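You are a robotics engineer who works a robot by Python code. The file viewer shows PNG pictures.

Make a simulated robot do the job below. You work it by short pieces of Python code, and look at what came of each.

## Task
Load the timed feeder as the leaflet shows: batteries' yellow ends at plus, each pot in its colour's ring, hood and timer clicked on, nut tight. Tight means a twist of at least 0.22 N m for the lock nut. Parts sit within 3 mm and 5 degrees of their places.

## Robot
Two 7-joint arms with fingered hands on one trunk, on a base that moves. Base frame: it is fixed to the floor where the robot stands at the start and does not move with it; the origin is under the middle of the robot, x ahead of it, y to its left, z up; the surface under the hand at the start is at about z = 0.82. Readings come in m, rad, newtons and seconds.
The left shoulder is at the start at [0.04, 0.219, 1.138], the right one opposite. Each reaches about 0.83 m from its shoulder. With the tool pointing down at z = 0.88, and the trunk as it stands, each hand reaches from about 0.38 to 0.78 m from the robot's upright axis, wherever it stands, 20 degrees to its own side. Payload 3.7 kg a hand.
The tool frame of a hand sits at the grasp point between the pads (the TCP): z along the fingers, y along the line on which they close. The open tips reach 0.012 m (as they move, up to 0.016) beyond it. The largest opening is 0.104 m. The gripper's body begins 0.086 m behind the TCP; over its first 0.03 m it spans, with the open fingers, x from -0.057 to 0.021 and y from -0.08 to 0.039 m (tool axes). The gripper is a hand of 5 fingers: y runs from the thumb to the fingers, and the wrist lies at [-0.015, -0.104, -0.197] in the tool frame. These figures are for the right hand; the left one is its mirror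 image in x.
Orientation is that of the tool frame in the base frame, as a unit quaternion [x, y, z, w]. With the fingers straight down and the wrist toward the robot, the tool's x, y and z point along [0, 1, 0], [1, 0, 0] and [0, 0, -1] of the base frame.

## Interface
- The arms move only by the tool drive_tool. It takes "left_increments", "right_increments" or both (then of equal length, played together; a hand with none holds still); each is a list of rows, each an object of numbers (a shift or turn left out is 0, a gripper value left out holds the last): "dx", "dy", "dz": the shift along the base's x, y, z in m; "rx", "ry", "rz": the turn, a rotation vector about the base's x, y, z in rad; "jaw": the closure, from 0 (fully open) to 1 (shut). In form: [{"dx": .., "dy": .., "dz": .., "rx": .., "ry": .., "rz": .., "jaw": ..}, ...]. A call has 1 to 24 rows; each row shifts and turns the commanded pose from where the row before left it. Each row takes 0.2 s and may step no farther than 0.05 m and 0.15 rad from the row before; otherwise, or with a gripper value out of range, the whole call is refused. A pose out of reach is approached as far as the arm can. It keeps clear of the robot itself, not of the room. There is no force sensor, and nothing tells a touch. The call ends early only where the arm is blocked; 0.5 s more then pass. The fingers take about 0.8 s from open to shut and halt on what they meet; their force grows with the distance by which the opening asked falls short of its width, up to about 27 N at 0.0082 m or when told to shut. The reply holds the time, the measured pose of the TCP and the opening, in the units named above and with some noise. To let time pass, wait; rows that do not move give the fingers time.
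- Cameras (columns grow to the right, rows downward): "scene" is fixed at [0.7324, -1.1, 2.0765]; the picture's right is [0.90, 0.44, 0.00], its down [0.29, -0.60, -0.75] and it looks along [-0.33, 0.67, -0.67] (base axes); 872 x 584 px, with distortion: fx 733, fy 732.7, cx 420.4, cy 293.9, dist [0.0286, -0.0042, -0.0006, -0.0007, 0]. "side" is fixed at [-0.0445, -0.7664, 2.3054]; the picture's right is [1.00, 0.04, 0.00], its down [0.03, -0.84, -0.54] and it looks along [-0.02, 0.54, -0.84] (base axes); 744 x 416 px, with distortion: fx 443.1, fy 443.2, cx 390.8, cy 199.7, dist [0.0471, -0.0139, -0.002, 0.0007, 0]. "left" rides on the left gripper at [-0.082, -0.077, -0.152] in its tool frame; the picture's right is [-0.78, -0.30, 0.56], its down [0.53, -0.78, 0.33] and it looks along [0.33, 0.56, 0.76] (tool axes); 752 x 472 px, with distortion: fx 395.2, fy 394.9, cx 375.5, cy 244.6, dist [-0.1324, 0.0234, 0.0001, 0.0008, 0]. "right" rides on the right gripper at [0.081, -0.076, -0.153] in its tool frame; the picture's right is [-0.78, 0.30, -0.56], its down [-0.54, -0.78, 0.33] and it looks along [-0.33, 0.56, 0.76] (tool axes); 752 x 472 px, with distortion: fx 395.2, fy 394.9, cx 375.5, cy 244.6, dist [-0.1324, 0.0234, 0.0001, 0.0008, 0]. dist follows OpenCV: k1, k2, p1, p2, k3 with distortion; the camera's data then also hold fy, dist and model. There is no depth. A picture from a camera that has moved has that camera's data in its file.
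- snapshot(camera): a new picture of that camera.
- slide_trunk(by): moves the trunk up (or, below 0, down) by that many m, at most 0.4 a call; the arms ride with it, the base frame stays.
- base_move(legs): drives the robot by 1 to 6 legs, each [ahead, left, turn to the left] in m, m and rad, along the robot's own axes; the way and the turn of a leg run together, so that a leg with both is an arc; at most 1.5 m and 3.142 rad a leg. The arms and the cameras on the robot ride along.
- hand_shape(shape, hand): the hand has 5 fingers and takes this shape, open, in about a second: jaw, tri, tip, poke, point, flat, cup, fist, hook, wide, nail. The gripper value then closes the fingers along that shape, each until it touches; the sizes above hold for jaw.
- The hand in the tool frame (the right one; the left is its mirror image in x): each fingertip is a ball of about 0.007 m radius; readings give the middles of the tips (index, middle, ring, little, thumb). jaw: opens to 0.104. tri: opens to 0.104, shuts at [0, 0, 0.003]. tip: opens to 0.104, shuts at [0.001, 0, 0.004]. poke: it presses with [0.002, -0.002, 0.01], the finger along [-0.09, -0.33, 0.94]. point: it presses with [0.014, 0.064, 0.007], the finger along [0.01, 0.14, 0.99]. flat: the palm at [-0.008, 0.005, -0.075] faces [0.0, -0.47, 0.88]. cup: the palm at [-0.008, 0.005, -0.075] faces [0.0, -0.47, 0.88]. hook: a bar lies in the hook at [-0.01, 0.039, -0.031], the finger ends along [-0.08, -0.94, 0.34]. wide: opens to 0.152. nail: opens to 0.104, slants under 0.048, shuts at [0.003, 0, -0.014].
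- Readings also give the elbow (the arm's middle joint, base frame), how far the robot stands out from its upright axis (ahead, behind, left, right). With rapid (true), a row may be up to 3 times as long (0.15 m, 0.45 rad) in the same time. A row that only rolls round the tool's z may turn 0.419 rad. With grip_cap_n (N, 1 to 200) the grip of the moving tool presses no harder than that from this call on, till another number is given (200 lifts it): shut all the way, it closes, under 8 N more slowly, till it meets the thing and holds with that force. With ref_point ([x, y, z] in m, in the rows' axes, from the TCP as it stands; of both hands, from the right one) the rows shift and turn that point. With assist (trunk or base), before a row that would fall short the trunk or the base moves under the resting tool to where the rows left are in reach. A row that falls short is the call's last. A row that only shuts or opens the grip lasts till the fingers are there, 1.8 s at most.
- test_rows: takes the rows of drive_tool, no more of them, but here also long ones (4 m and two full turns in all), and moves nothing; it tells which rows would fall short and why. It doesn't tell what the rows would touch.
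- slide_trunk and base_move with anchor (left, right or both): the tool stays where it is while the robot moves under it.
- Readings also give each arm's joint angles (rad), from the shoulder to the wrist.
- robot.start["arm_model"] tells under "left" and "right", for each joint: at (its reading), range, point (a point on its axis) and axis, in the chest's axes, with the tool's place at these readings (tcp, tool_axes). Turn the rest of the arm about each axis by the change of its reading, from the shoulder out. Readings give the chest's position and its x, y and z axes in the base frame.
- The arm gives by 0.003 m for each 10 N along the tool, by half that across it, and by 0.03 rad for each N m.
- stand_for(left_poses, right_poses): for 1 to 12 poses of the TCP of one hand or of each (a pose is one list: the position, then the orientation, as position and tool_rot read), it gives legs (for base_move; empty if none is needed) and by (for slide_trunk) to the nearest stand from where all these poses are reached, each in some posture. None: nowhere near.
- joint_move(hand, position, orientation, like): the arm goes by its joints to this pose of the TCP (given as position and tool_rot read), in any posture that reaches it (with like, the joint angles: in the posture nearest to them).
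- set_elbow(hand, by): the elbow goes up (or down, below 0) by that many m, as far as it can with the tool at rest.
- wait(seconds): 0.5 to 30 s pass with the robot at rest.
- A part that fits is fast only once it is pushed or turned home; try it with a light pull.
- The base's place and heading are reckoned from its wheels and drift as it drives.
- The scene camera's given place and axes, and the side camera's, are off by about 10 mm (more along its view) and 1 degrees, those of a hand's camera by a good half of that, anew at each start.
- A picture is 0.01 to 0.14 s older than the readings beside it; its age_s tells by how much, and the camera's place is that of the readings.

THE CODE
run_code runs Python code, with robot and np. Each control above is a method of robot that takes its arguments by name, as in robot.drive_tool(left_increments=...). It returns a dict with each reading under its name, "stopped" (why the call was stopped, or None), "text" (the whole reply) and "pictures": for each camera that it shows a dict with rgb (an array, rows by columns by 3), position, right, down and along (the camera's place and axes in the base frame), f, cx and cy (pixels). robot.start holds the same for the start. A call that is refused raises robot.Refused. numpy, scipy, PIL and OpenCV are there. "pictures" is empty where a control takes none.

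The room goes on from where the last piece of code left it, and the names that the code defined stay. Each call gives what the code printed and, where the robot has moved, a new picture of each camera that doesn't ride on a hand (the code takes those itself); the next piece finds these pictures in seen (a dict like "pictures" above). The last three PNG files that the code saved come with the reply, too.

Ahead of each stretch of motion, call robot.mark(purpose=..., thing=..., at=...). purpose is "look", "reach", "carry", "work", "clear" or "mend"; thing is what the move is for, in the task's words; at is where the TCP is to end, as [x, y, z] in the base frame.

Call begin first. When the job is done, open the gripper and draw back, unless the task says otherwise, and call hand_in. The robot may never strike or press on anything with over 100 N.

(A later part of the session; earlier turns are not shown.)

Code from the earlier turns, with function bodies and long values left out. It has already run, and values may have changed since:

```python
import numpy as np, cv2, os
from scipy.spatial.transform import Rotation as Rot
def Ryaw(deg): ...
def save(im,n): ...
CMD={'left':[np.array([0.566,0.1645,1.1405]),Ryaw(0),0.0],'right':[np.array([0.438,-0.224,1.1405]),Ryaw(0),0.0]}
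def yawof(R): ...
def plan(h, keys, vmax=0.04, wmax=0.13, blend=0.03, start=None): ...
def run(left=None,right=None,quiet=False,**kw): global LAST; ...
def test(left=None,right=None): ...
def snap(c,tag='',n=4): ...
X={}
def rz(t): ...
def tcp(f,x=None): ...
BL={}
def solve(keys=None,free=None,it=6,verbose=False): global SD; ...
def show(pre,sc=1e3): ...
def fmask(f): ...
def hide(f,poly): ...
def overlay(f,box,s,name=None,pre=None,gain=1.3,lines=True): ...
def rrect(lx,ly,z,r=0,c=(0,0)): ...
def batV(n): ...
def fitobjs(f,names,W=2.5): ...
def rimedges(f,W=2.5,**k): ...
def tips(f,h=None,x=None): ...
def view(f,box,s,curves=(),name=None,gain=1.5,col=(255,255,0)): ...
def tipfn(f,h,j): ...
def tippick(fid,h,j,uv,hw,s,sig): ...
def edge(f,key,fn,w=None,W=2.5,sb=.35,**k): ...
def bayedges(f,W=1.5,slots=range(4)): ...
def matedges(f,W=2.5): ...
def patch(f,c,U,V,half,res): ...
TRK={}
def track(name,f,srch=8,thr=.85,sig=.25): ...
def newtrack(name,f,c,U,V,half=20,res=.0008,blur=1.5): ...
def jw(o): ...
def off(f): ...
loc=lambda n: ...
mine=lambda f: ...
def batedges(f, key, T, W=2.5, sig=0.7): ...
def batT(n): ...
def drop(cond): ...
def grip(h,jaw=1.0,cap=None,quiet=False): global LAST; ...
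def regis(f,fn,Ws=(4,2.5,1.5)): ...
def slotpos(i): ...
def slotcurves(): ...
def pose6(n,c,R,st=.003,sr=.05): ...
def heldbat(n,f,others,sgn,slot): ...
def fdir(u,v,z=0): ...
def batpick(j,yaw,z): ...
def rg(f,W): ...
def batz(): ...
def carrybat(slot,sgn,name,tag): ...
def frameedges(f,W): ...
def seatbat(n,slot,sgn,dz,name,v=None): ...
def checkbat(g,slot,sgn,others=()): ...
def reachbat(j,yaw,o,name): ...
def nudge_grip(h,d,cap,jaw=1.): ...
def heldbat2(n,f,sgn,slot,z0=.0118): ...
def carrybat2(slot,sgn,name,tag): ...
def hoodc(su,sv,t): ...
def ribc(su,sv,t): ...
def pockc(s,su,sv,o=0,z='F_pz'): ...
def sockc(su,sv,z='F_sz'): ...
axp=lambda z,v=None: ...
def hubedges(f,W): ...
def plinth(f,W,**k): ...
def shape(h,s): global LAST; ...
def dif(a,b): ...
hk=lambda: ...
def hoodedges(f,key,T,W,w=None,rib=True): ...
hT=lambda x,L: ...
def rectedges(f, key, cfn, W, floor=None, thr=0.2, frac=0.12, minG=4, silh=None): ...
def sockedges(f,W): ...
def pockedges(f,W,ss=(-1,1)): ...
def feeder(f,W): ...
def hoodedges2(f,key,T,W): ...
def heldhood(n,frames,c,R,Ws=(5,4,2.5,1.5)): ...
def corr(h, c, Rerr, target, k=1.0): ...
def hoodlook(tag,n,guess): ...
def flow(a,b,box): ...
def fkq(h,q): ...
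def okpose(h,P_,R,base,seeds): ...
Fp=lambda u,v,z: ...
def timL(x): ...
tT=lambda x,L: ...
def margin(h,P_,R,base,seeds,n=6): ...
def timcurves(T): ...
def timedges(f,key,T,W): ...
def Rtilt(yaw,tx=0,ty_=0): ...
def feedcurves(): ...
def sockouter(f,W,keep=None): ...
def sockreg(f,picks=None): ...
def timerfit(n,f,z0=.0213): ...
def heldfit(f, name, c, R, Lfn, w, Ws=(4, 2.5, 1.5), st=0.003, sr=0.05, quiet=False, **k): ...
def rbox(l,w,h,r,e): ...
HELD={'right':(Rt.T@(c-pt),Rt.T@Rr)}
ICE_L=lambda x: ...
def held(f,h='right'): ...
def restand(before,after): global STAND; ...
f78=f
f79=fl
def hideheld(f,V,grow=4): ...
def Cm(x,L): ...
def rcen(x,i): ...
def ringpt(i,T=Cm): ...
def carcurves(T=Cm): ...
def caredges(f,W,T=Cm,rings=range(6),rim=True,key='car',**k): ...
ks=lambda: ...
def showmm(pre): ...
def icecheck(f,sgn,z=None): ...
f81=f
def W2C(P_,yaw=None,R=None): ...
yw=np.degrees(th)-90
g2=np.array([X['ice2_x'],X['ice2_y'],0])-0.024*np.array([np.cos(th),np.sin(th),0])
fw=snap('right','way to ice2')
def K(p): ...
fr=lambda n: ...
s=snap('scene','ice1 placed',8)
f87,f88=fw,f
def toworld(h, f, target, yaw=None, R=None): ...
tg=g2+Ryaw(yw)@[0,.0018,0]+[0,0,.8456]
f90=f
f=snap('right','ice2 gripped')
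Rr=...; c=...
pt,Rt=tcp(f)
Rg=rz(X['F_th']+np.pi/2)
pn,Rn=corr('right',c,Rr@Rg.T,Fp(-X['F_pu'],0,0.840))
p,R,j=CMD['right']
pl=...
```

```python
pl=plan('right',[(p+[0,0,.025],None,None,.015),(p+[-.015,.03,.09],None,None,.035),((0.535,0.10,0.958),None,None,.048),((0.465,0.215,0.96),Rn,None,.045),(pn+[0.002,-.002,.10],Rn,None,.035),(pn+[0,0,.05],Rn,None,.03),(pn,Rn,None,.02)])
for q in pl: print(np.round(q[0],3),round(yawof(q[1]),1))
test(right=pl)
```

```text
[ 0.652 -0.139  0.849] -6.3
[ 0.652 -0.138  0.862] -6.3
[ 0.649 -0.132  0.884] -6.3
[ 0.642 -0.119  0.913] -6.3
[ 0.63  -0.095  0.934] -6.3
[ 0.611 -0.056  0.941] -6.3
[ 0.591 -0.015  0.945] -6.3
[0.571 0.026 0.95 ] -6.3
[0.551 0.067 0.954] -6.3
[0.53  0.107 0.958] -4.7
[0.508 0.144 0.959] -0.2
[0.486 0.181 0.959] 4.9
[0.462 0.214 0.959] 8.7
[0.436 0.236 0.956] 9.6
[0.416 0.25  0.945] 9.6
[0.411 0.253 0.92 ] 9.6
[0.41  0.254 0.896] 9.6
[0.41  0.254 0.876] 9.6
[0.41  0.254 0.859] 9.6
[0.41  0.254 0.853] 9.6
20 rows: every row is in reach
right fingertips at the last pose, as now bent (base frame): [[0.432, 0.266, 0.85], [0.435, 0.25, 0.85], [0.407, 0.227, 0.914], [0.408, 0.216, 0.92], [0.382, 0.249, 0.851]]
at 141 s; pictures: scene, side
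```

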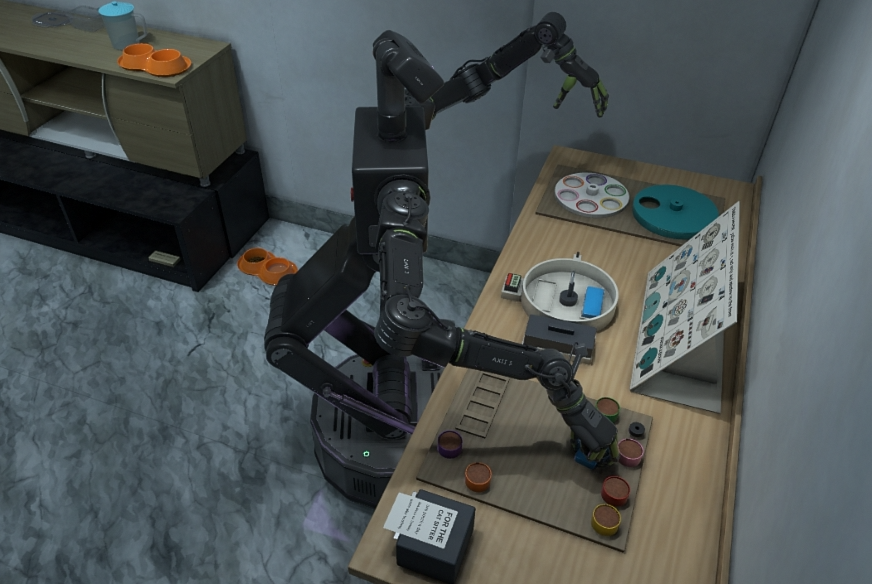

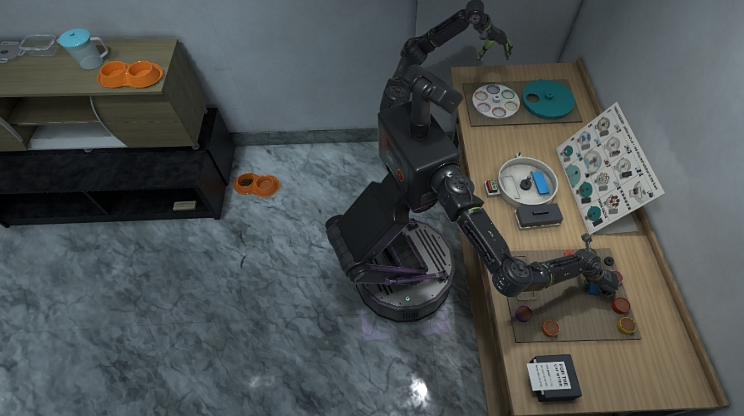

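```python
f91=f
robot.mark(purpose='carry',thing='ice pack',at=[0.410,0.254,0.843])
r=run(right=pl)
f=snap('right','ice2 over pocket')
c,Re=icecheck(f,-1)
overlay(f,(0,0,752,472),2,'r.png')
view(f,(170,180,470,450),4,feedcurves(),'a.png',gain=1.8)
```

```text
t 146.1 rows 20
right pos [0.4101 0.2538 0.8539] err mm [-0.3 -0.3  0.8] rot err deg [ 0.31 -0.1  -0.15] open 0.0352 q [1.377, 0.787, -1.721, 2.374, 0.66, -1.712, 1.941]
92 ice2 over pocket tcp [0.4115 0.2496 0.8528] yaw 8.99 tcp-cmd [-0.4  3.1 -0.3] [-0.06  0.11 -0.13] read-cmd [-0.3 -0.3  0.8]
ice world [0.4059 0.2747 0.8371] rot change deg [-0.56 -0.03  0.2 ] in tool [25.7 -1.6 15.8] sd [0.34 0.09 0.71] [0.46 1.11 0.19]
pack - pocket (u,v,z) mm [1.  3.8 9.5] rot (u,v,z) deg [-0.89 -0.22 -0.3 ]
at 146 s; pictures: scene, side, r.png, a.png
```

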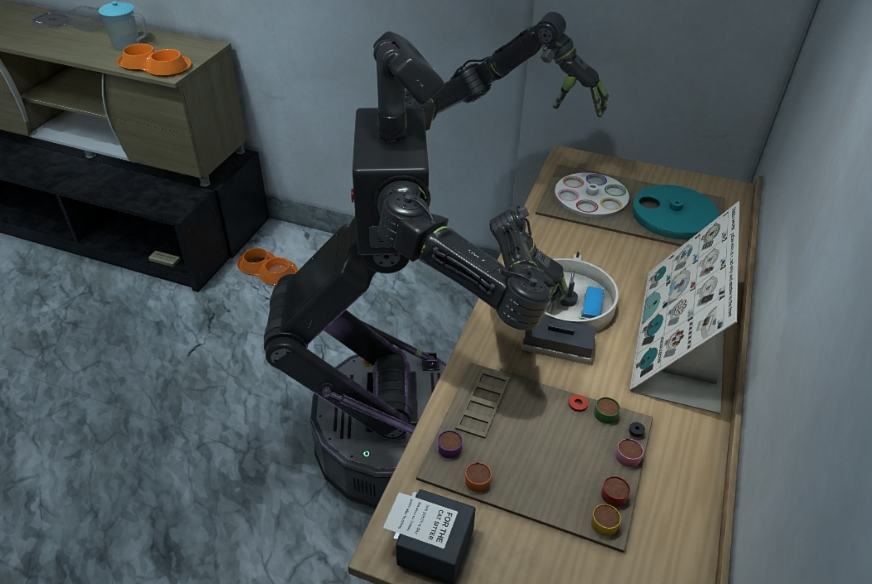

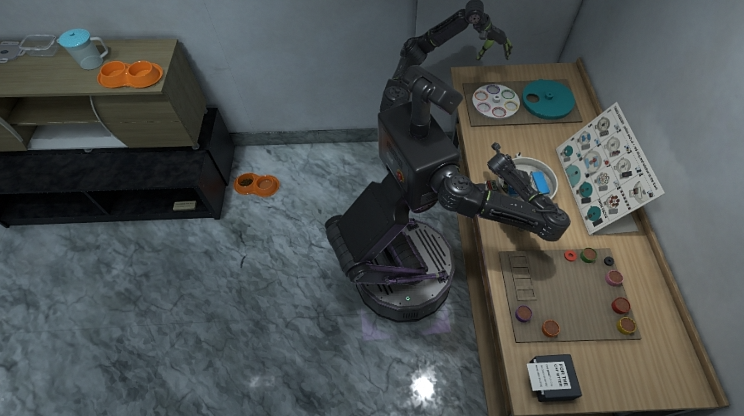

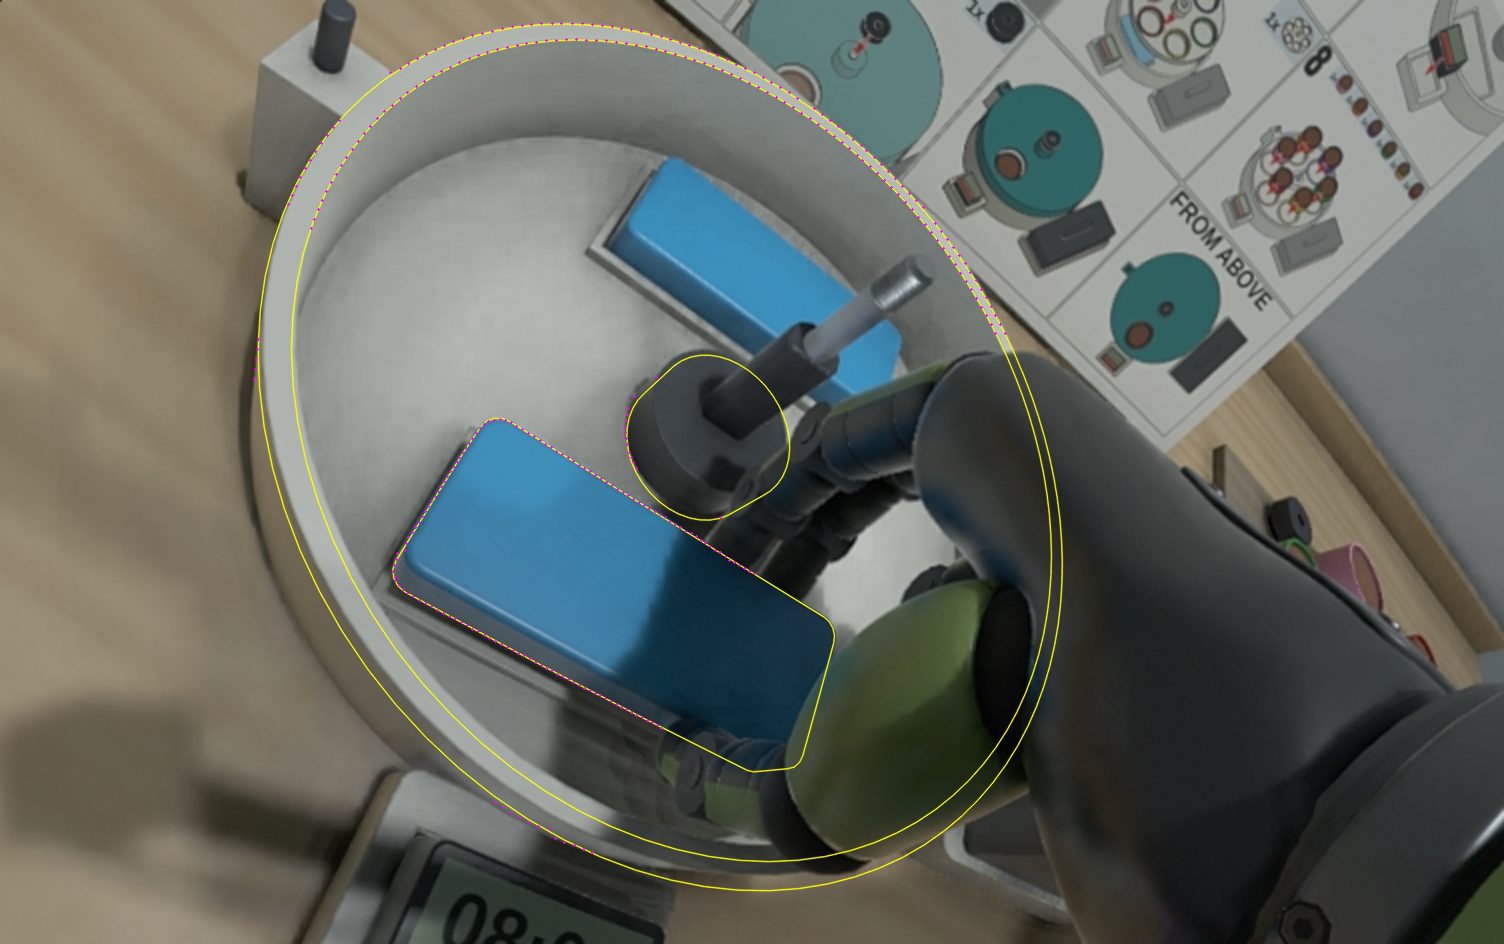

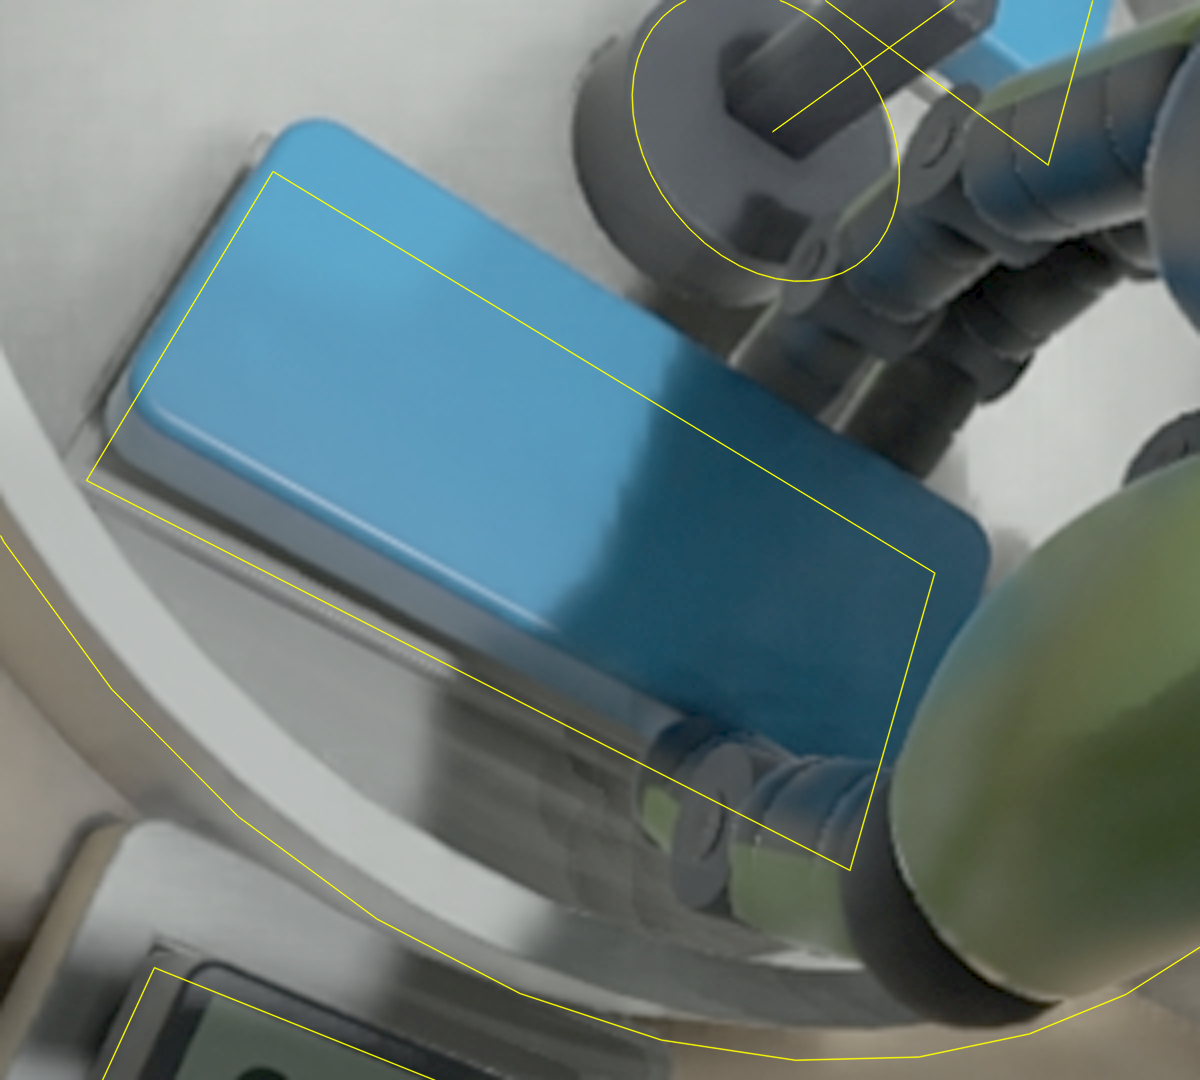

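```python
def reset(f):
    drop(lambda k:k[2]==f['id'])
    for n in X:
        if n.startswith(f"f{f['id']}_"): X[n]=0
    f.pop('mask',None)
reset(f)
view(f,(0,0,752,472),2,feedcurves(),'a.png')
m0=fmask(f).copy();c,Rr=held(f);hideheld(f,ICE_L(X)@Rr.T+c,5)
print(sum(track(k,f,10,.8) for k in TRK))
solve(mine(f),lambda n:n.startswith(f"f{f['id']}_"),4);off(f)
for W in (10,7,4,2.5,1.5):
    rimedges(f,W);hubedges(f,min(W,5));solve(mine(f),lambda n:n.startswith(f"f{f['id']}_"),4)
off(f);overlay(f,(0,0,752,472),2,'r.png')
for k in mine(f):
    rr=BL[k][0](X);print(k[1],len(rr),np.round(np.sqrt(np.mean(rr**2)),2),end='; ')
```

```text
15
92 ice2 over pocket tcp [0.41   0.248  0.8529] yaw 9.05 tcp-cmd [-1.8  1.4 -0.2] [ 0.37 -0.06 -0.07] read-cmd [-0.3 -0.3  0.8]
92 ice2 over pocket tcp [0.4085 0.248  0.8543] yaw 9.14 tcp-cmd [-3.3  1.5  1.2] [0.47 0.1  0.02] read-cmd [-0.3 -0.3  0.8]
L1 2 0.1; L2 2 0.08; L4 2 0.04; L8 2 0.07; L10 2 0.05; L12 2 0.05; L15 2 0.05; L20 2 0.02; L25 2 0.09; L30 2 0.1; L33 2 0.12; L38 2 0.08; L42 2 0.12; L57 2 0.07; L61 2 0.12; rimo 163 0.25; rimi 162 0.23; hub 32 0.39;
at 146 s; pictures: a.png, r.png
```

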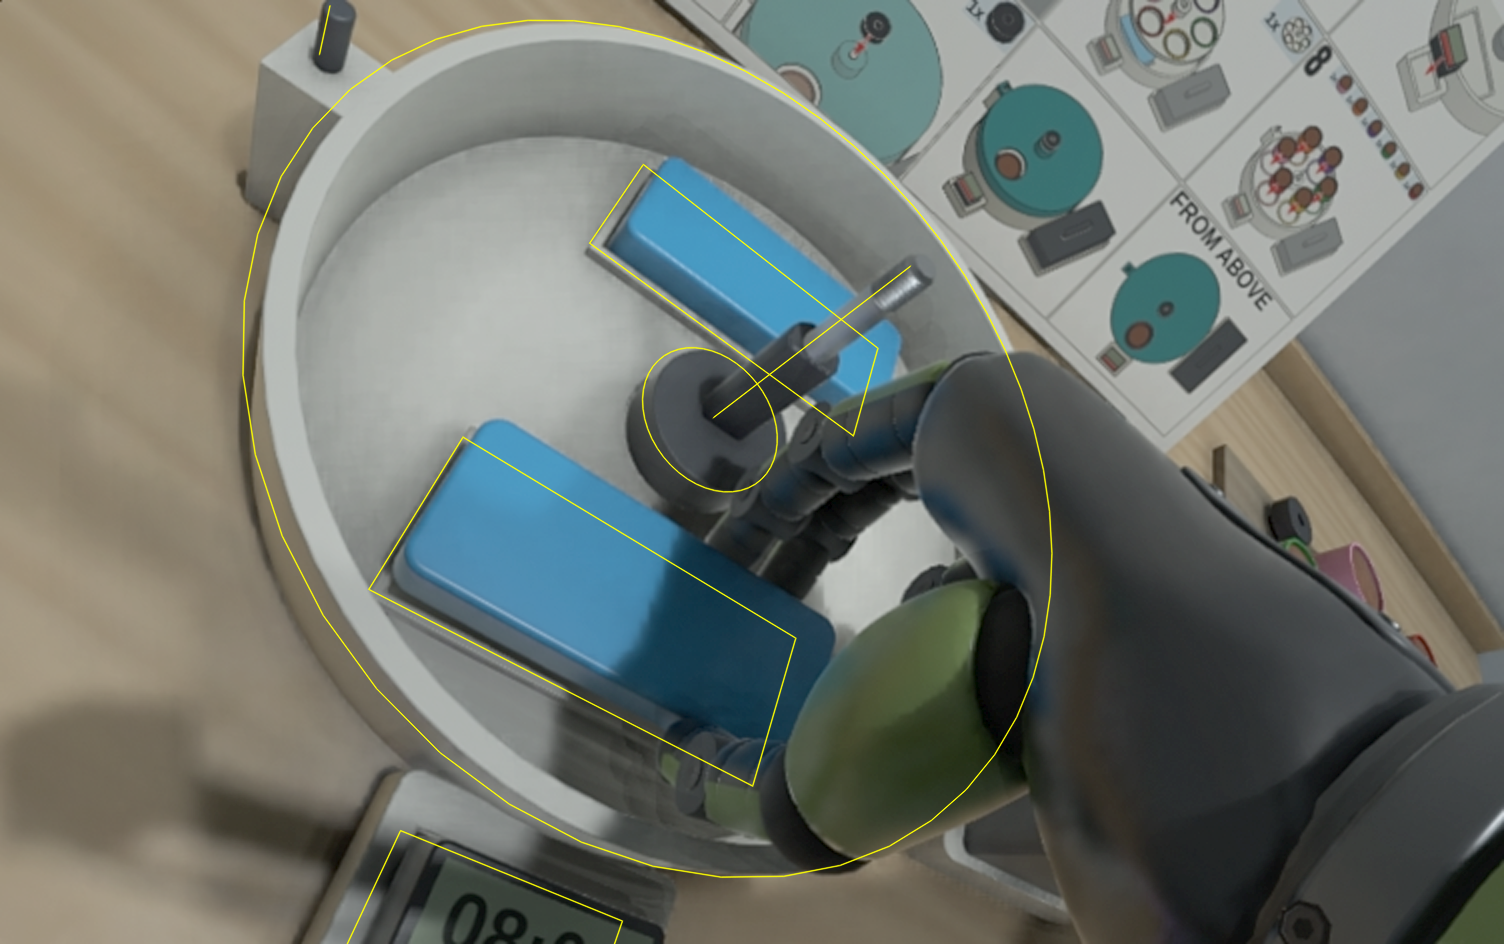

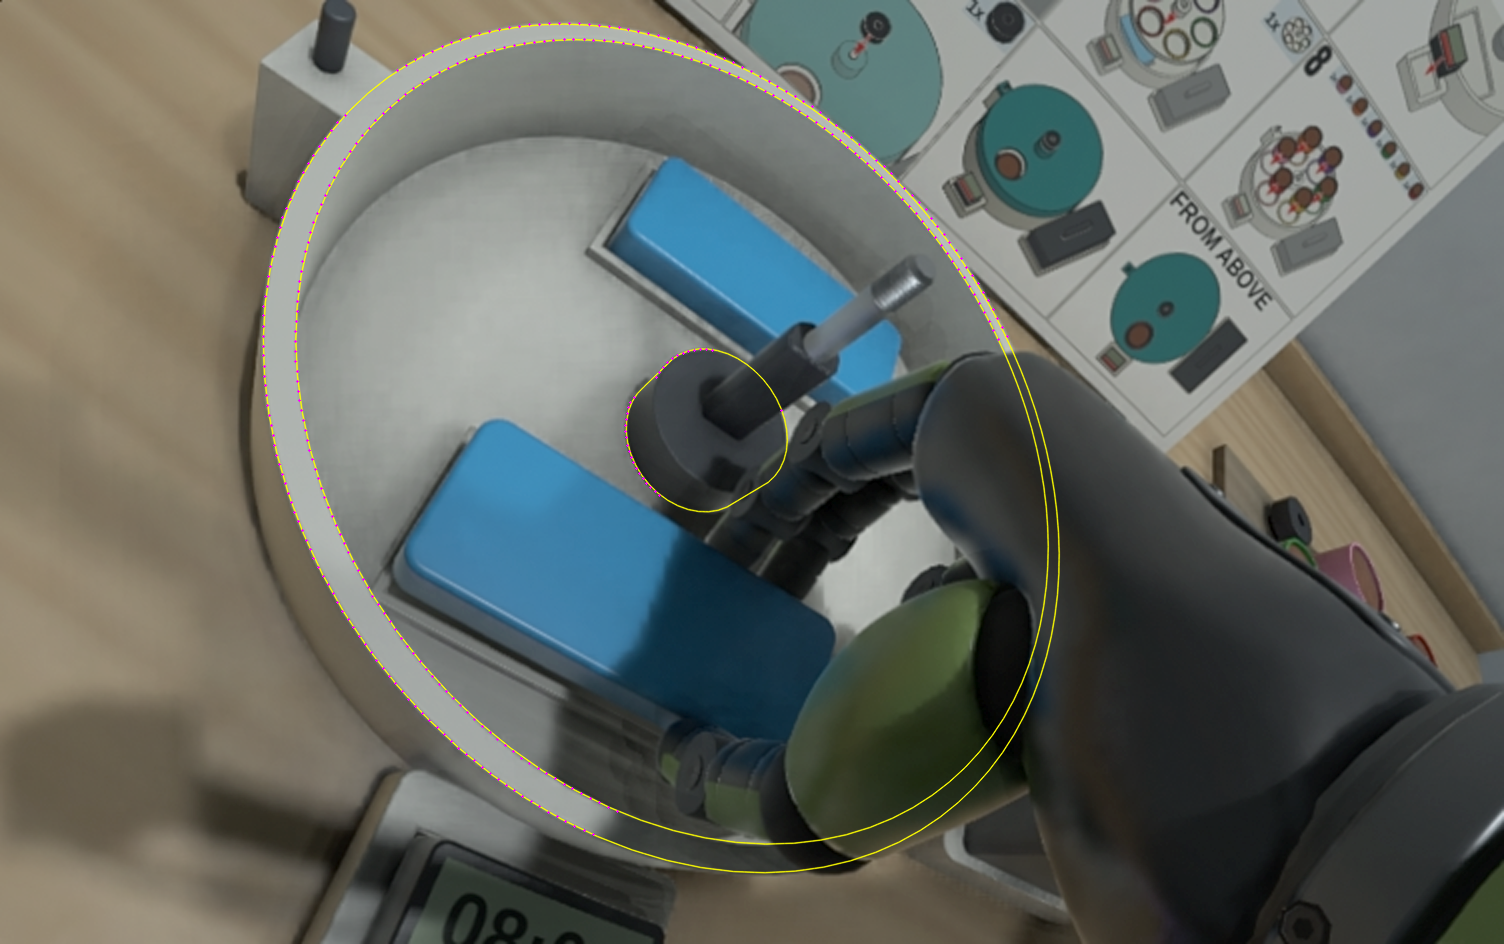

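```python
def bowlreg(f,hub=True,Ws=(10,7,4,2.5,1.5),extra=None):
    fr=lambda n:n.startswith(f"f{f['id']}_")
    ks=lambda:[k for k in mine(f) if k[1][0]!='H']
    if sum(track(k,f,10,.8) for k in TRK): solve(ks(),fr,4)
    for W in Ws:
        rimedges(f,W)
        if hub: hubedges(f,min(W,5))
        if extra: extra(f,W)
        solve(ks(),fr,4)
    o=off(f);print({k[1]:(len(BL[k][0](X)),round(float(np.sqrt(np.mean(BL[k][0](X)**2))),2)) for k in ks() if k[0]=='ed'});return o
def icecheck(f,sgn,reg=True):
    if reg:
        m0=fmask(f).copy();c,Rr=held(f);hideheld(f,ICE_L(X)@Rr.T+c,5);bowlreg(f);f['mask']=m0
    c,Rr=held(f);c,Rr=heldfit(f,'ice',c,Rr,ICE_L,(-1,0,1),Ws=(3,2,1.5),st=.001,sr=.02)
    pt,Rt=tcp(f);HELD['right']=(Rt.T@(c-pt),Rt.T@Rr)
    Rg=rz(X['F_th']+np.pi/2)
    if Rr[:,0]@Rg[:,0]<0: Rg=Rg@rz(np.pi)
    L=(c-Fp(sgn*X['F_pu'],0,X['F_zb']))@rz(X['F_th'])
    print('pack - pocket (u,v,z) mm',np.round(L*1e3,1),'rot (u,v,z) deg',np.round(np.degrees(Rot.from_matrix(Rr@Rg.T).as_rotvec())@rz(X['F_th']),2))
    return c,Rr@Rg.T
f['mask']=m0;f92=f
c,Re=icecheck(f,-1,False)
def packtop(x): return np.vstack([rrect(x['ice_l'],x['ice_w'],.004,.005),rrect(x['ice_l'],x['ice_w'],x['ice_h'],.005)])
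hide(f,[(385,165),(470,115),(480,140),(400,200)])
c1,R1=heldfit(f,'icefar',Fp(X['F_pu'],0,X['F_zb']),rz(X['F_th']+np.pi/2),packtop,(-1,0,1),Ws=(4,2,1.5),st=.002,sr=.03)
print('far',np.round((c1-Fp(X['F_pu'],0,X['F_zb']))@rz(X['F_th'])*1e3,1))
view(f,(280,60,480,230),6,feedcurves(),'b.png',gain=1.5)
view(f,(170,180,470,450),4,feedcurves(),'a.png',gain=1.8)
```

```text
ice world [0.4031 0.2733 0.8383] rot change deg [-0.03 -0.05 -0.02] in tool [25.6 -1.3 16.3] sd [0.34 0.08 0.72] [0.46 1.11 0.19]
pack - pocket (u,v,z) mm [-2.   2.8 10.8] rot (u,v,z) deg [-0.42 -0.35 -0.16]
icefar world [0.5261 0.2911 0.8275] rot change deg [ 0.13 -2.39  0.18] in tool [ 23.5 122.9  27.1] sd [0.89 0.16 0.79] [0.39 0.82 0.46]
far [ 0.5 -0.4 -0.1]
at 146 s; pictures: b.png, a.png
```

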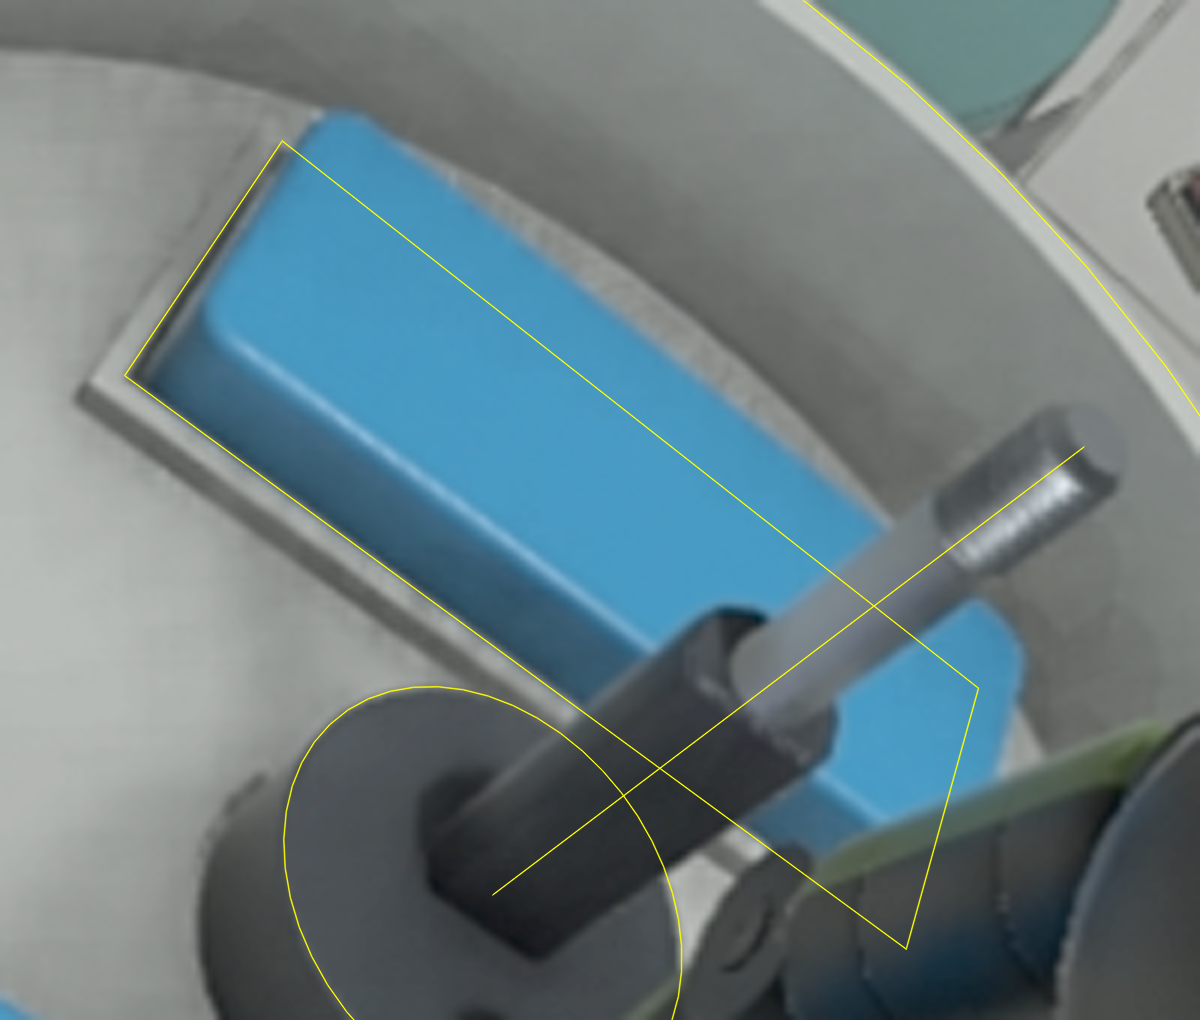

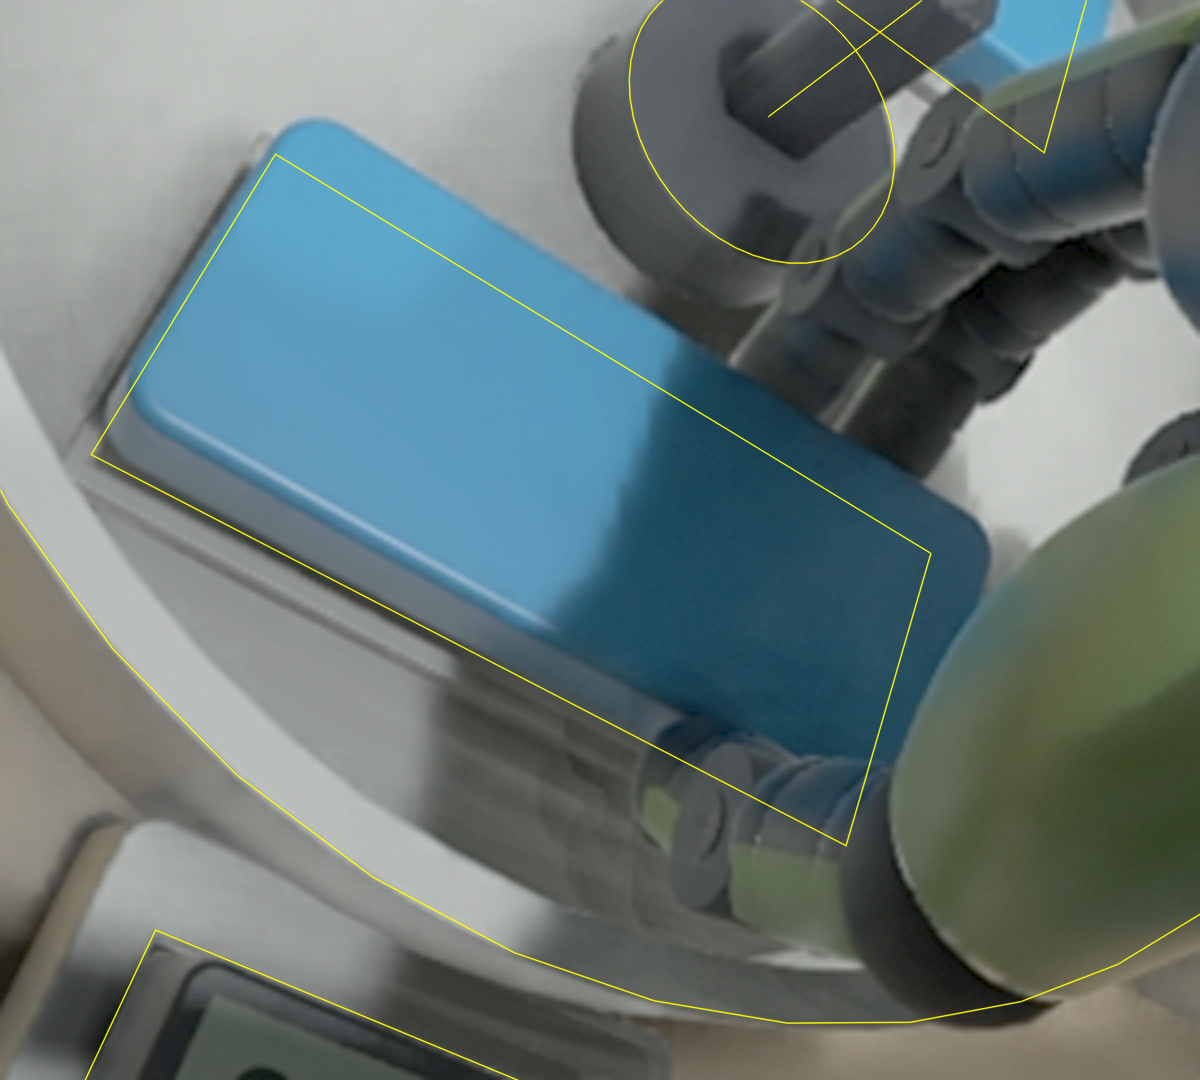

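```python
pn,Rn=corr('right',c,Re,Fp(-X['F_pu'],0,X['F_zb']+.0013),k=.7)
r=run(right=plan('right',[(pn+[0,0,.006],Rn,None,.004),(pn,Rn,None,.004)]))
f=snap('right','ice2 in pocket')
c,Re=icecheck(f,-1)
view(f,(170,180,470,450),4,feedcurves(),'a.png',gain=1.8)
```

```text
t 147.5 rows 5
right pos [0.4124 0.2514 0.8446] err mm [-0.7 -0.2  1.2] rot err deg [ 0.24 -0.54 -0.18] open 0.0352 q [1.36, 0.801, -1.733, 2.367, 0.63, -1.689, 1.936]
93 ice2 in pocket tcp [0.4118 0.2447 0.8465] yaw 9.21 tcp-cmd [-2.6  0.7  3. ] [ 0.38 -0.29 -0.02] read-cmd [-0.7 -0.2  1.2]
{'rimo': (158, 0.28), 'rimi': (169, 0.24), 'hub': (39, 0.45)}
ice world [0.4063 0.2699 0.8314] rot change deg [ 0.4  -0.17 -0.43] in tool [25.5 -1.5 15.4] sd [0.34 0.08 0.71] [0.47 1.11 0.21]
pack - pocket (u,v,z) mm [ 0.5 -1.1  3.9] rot (u,v,z) deg [ 0.09 -0.72 -0.53]
at 148 s; pictures: scene, side, a.png
```

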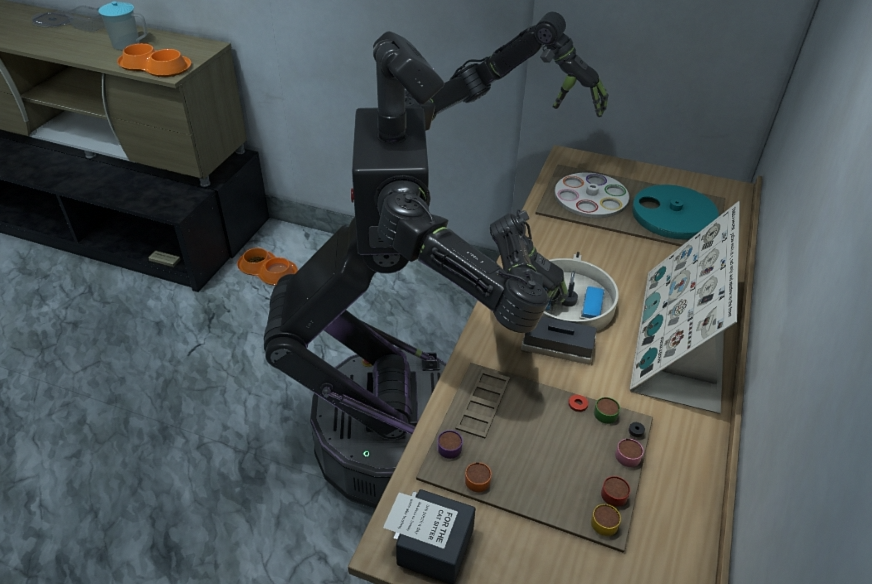

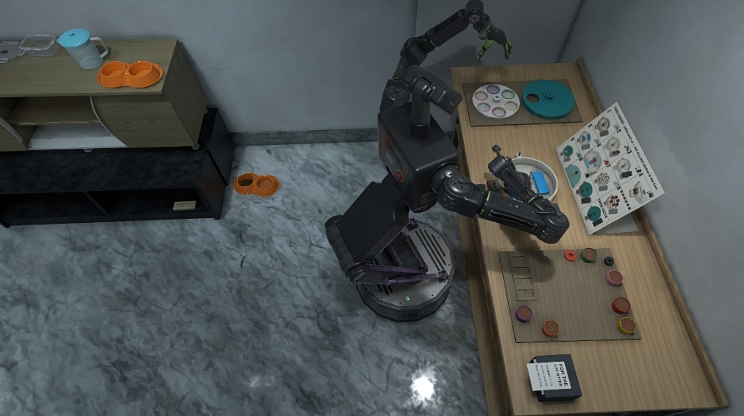

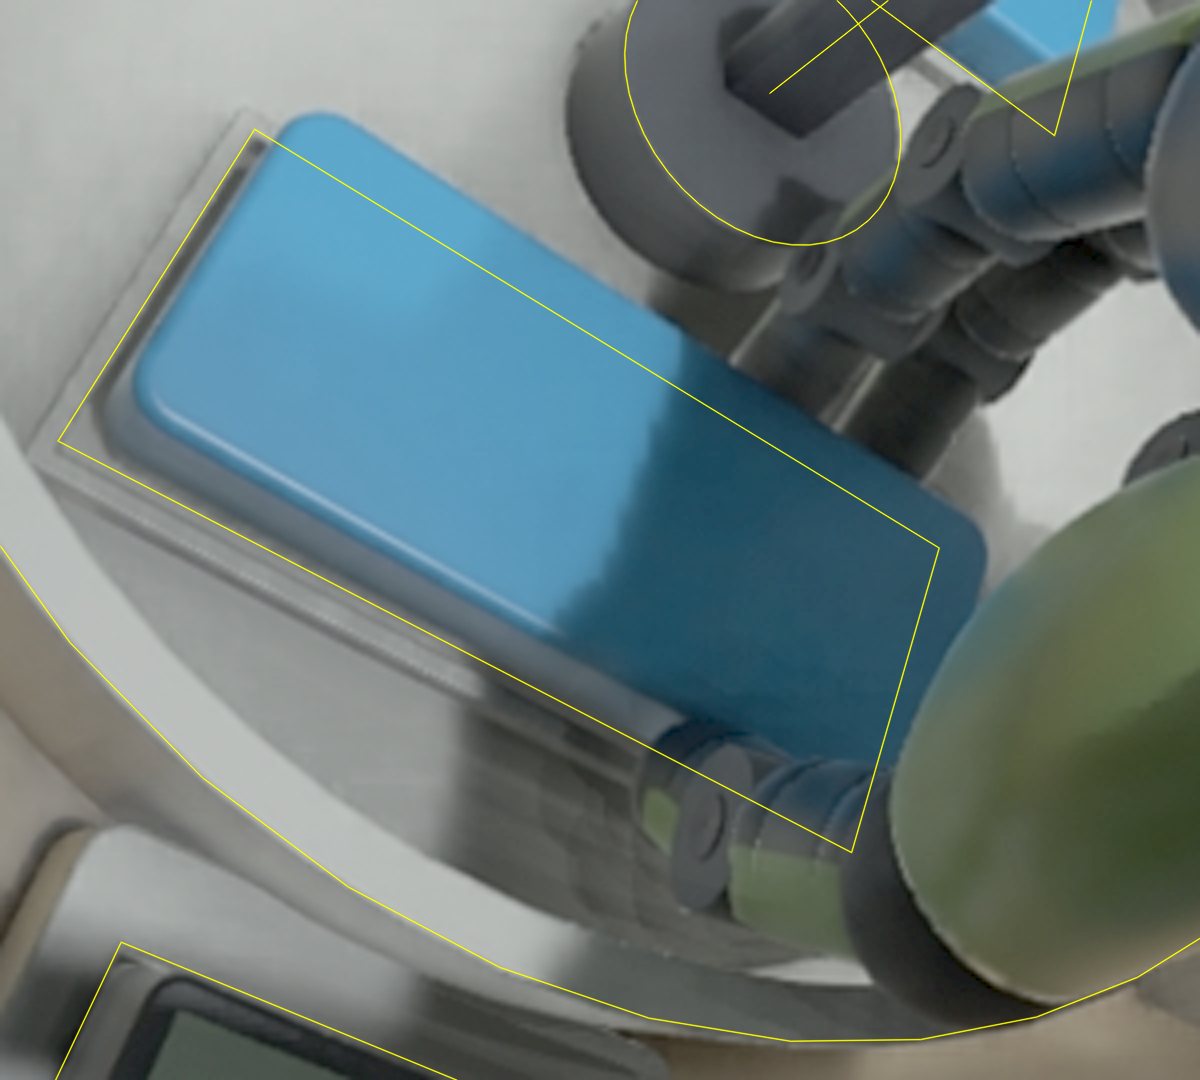

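```python
p,R,j=CMD['right']
pn,Rn=corr('right',c,rz(np.radians(-.53)),Fp(-X['F_pu']-.0003,0,c[2]))
r=run(right=[(pn,Rn,j),(pn+[0,0,-.0005],Rn,j)])
f=snap('right','ice2 in 2')
c,Re=icecheck(f,-1)
view(f,(170,180,470,450),4,feedcurves(),'a.png',gain=1.8)
```

```text
t 148.0 rows 2
right pos [0.4115 0.2515 0.8454] err mm [-0.8 -1.1  2.5] rot err deg [-0.21 -0.01 -0.23] open 0.0345 q [1.361, 0.799, -1.731, 2.363, 0.639, -1.684, 1.925]
94 ice2 in 2 tcp [0.4115 0.2454 0.8456] yaw 9.67 tcp-cmd [-2.2  0.3  2.6] [ 0.1   0.19 -0.1 ] read-cmd [-0.8 -1.1  2.5]
{'rimo': (153, 0.27), 'rimi': (169, 0.25), 'hub': (38, 0.52)}
ice world [0.4054 0.2701 0.8301] rot change deg [-0.08 -0.01  0.45] in tool [25.2 -1.7 15.8] sd [0.33 0.09 0.71] [0.5  1.1  0.23]
pack - pocket (u,v,z) mm [-0.3 -0.7  2.5] rot (u,v,z) deg [-0.18 -0.2   0.38]
at 148 s; pictures: scene, side, a.png
```

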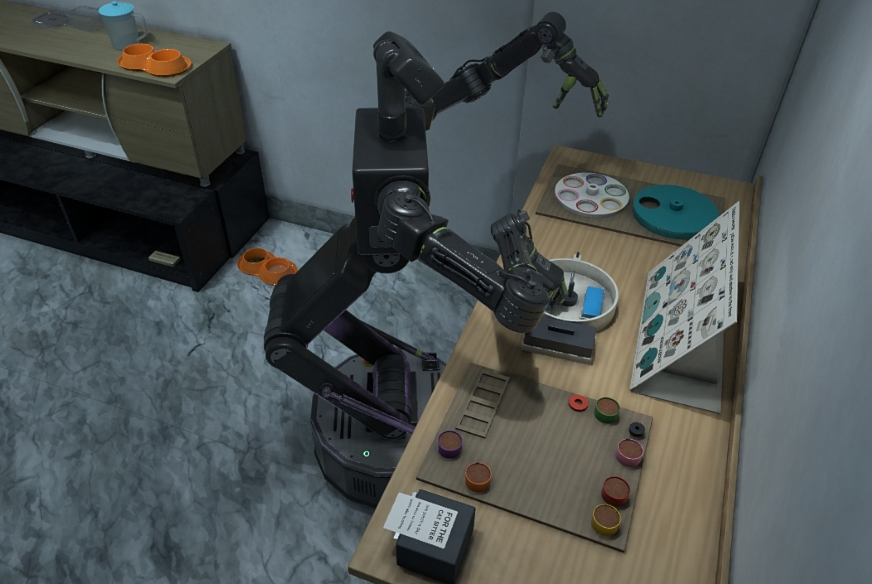

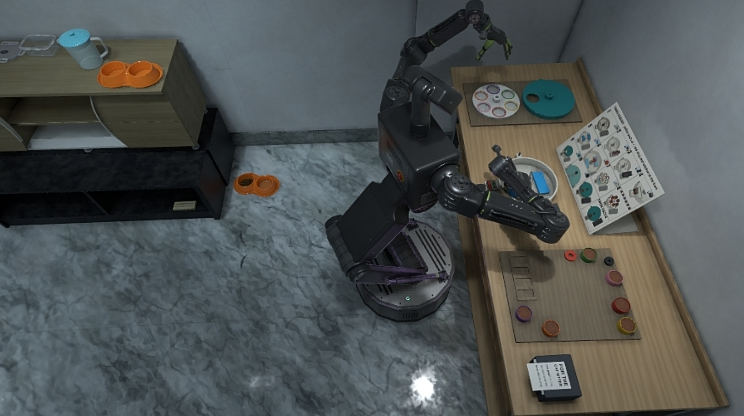

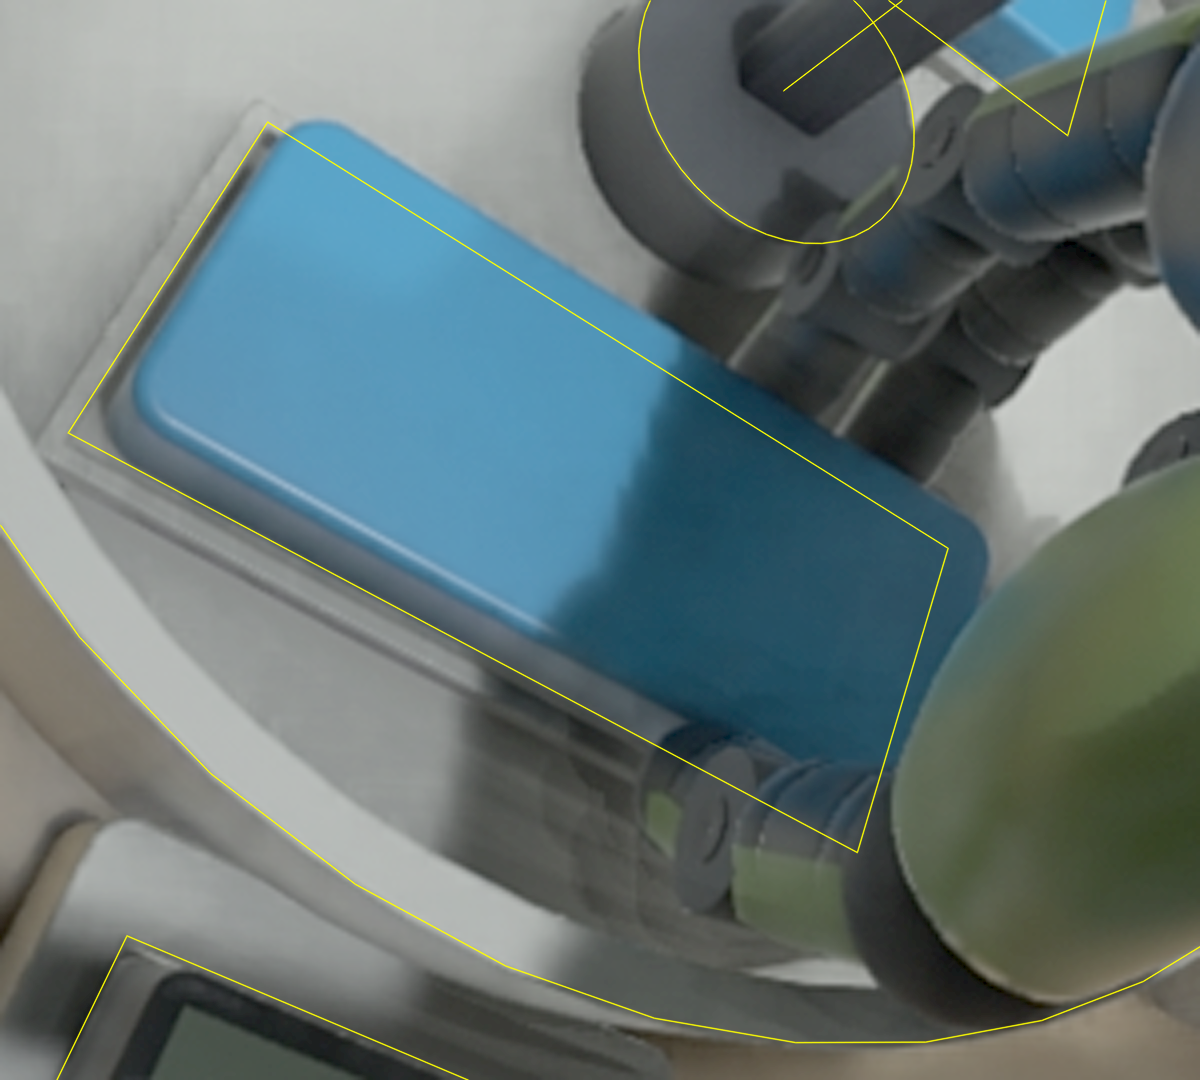

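```python
robot.mark(purpose='clear',thing='ice pack',at=[0.412,0.252,0.95])
grip('right',jw(.047))
f=snap('right','ice2 released')
c,Rr=held(f);m0=fmask(f).copy();hideheld(f,ICE_L(X)@Rr.T+c,8);bowlreg(f);f['mask']=m0
c,Rr=heldfit(f,'ice',Fp(-X['F_pu'],0,X['F_zb']),rz(X['F_th']+np.pi/2),ICE_L,(-1,0,1),Ws=(5,3,2,1.5),st=.003,sr=.02)
print(np.round((c-Fp(-X['F_pu'],0,X['F_zb']))@rz(X['F_th'])*1e3,1))
view(f,(170,180,470,450),4,feedcurves(),'a.png',gain=1.8)
f95=f
A=view(f88,(0,305,120,425),6,[],gain=1.3);B=view(f90,(0,305-20,120,425-20),6,[],gain=1.3);Cc=view(f87,(180,297,260,377),9,[],gain=1.3)
save(np.hstack([A,B,Cc]),'b.png')
```

```text
right pos [0.4112 0.2514 0.8446] err mm [-1.1 -1.2  1.7] rot err deg [-0.05  0.   -0.23] open 0.0475 q [1.36, 0.799, -1.731, 2.363, 0.639, -1.682, 1.927]
tips [0.0094, 0.0313, 0.0044] [-0.0089, 0.031, 0.0036] [-0.0004, -0.0312, 0.0026]
95 ice2 released tcp [0.4115 0.2457 0.845 ] yaw 9.66 tcp-cmd [-2.2  0.7  2.1] [ 0.11  0.24 -0.1 ] read-cmd [-1.1 -1.2  1.7]
{'rimo': (152, 0.26), 'rimi': (169, 0.24), 'hub': (37, 0.42)}
ice world [0.4045 0.27   0.8294] rot change deg [-0.18 -0.07 -0.6 ] in tool [24.9 -2.7 15.9] sd [0.48 0.1  1.06] [0.49 1.12 0.22]
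[-1.2 -0.6  1.9]
at 149 s; pictures: scene, side, a.png
```

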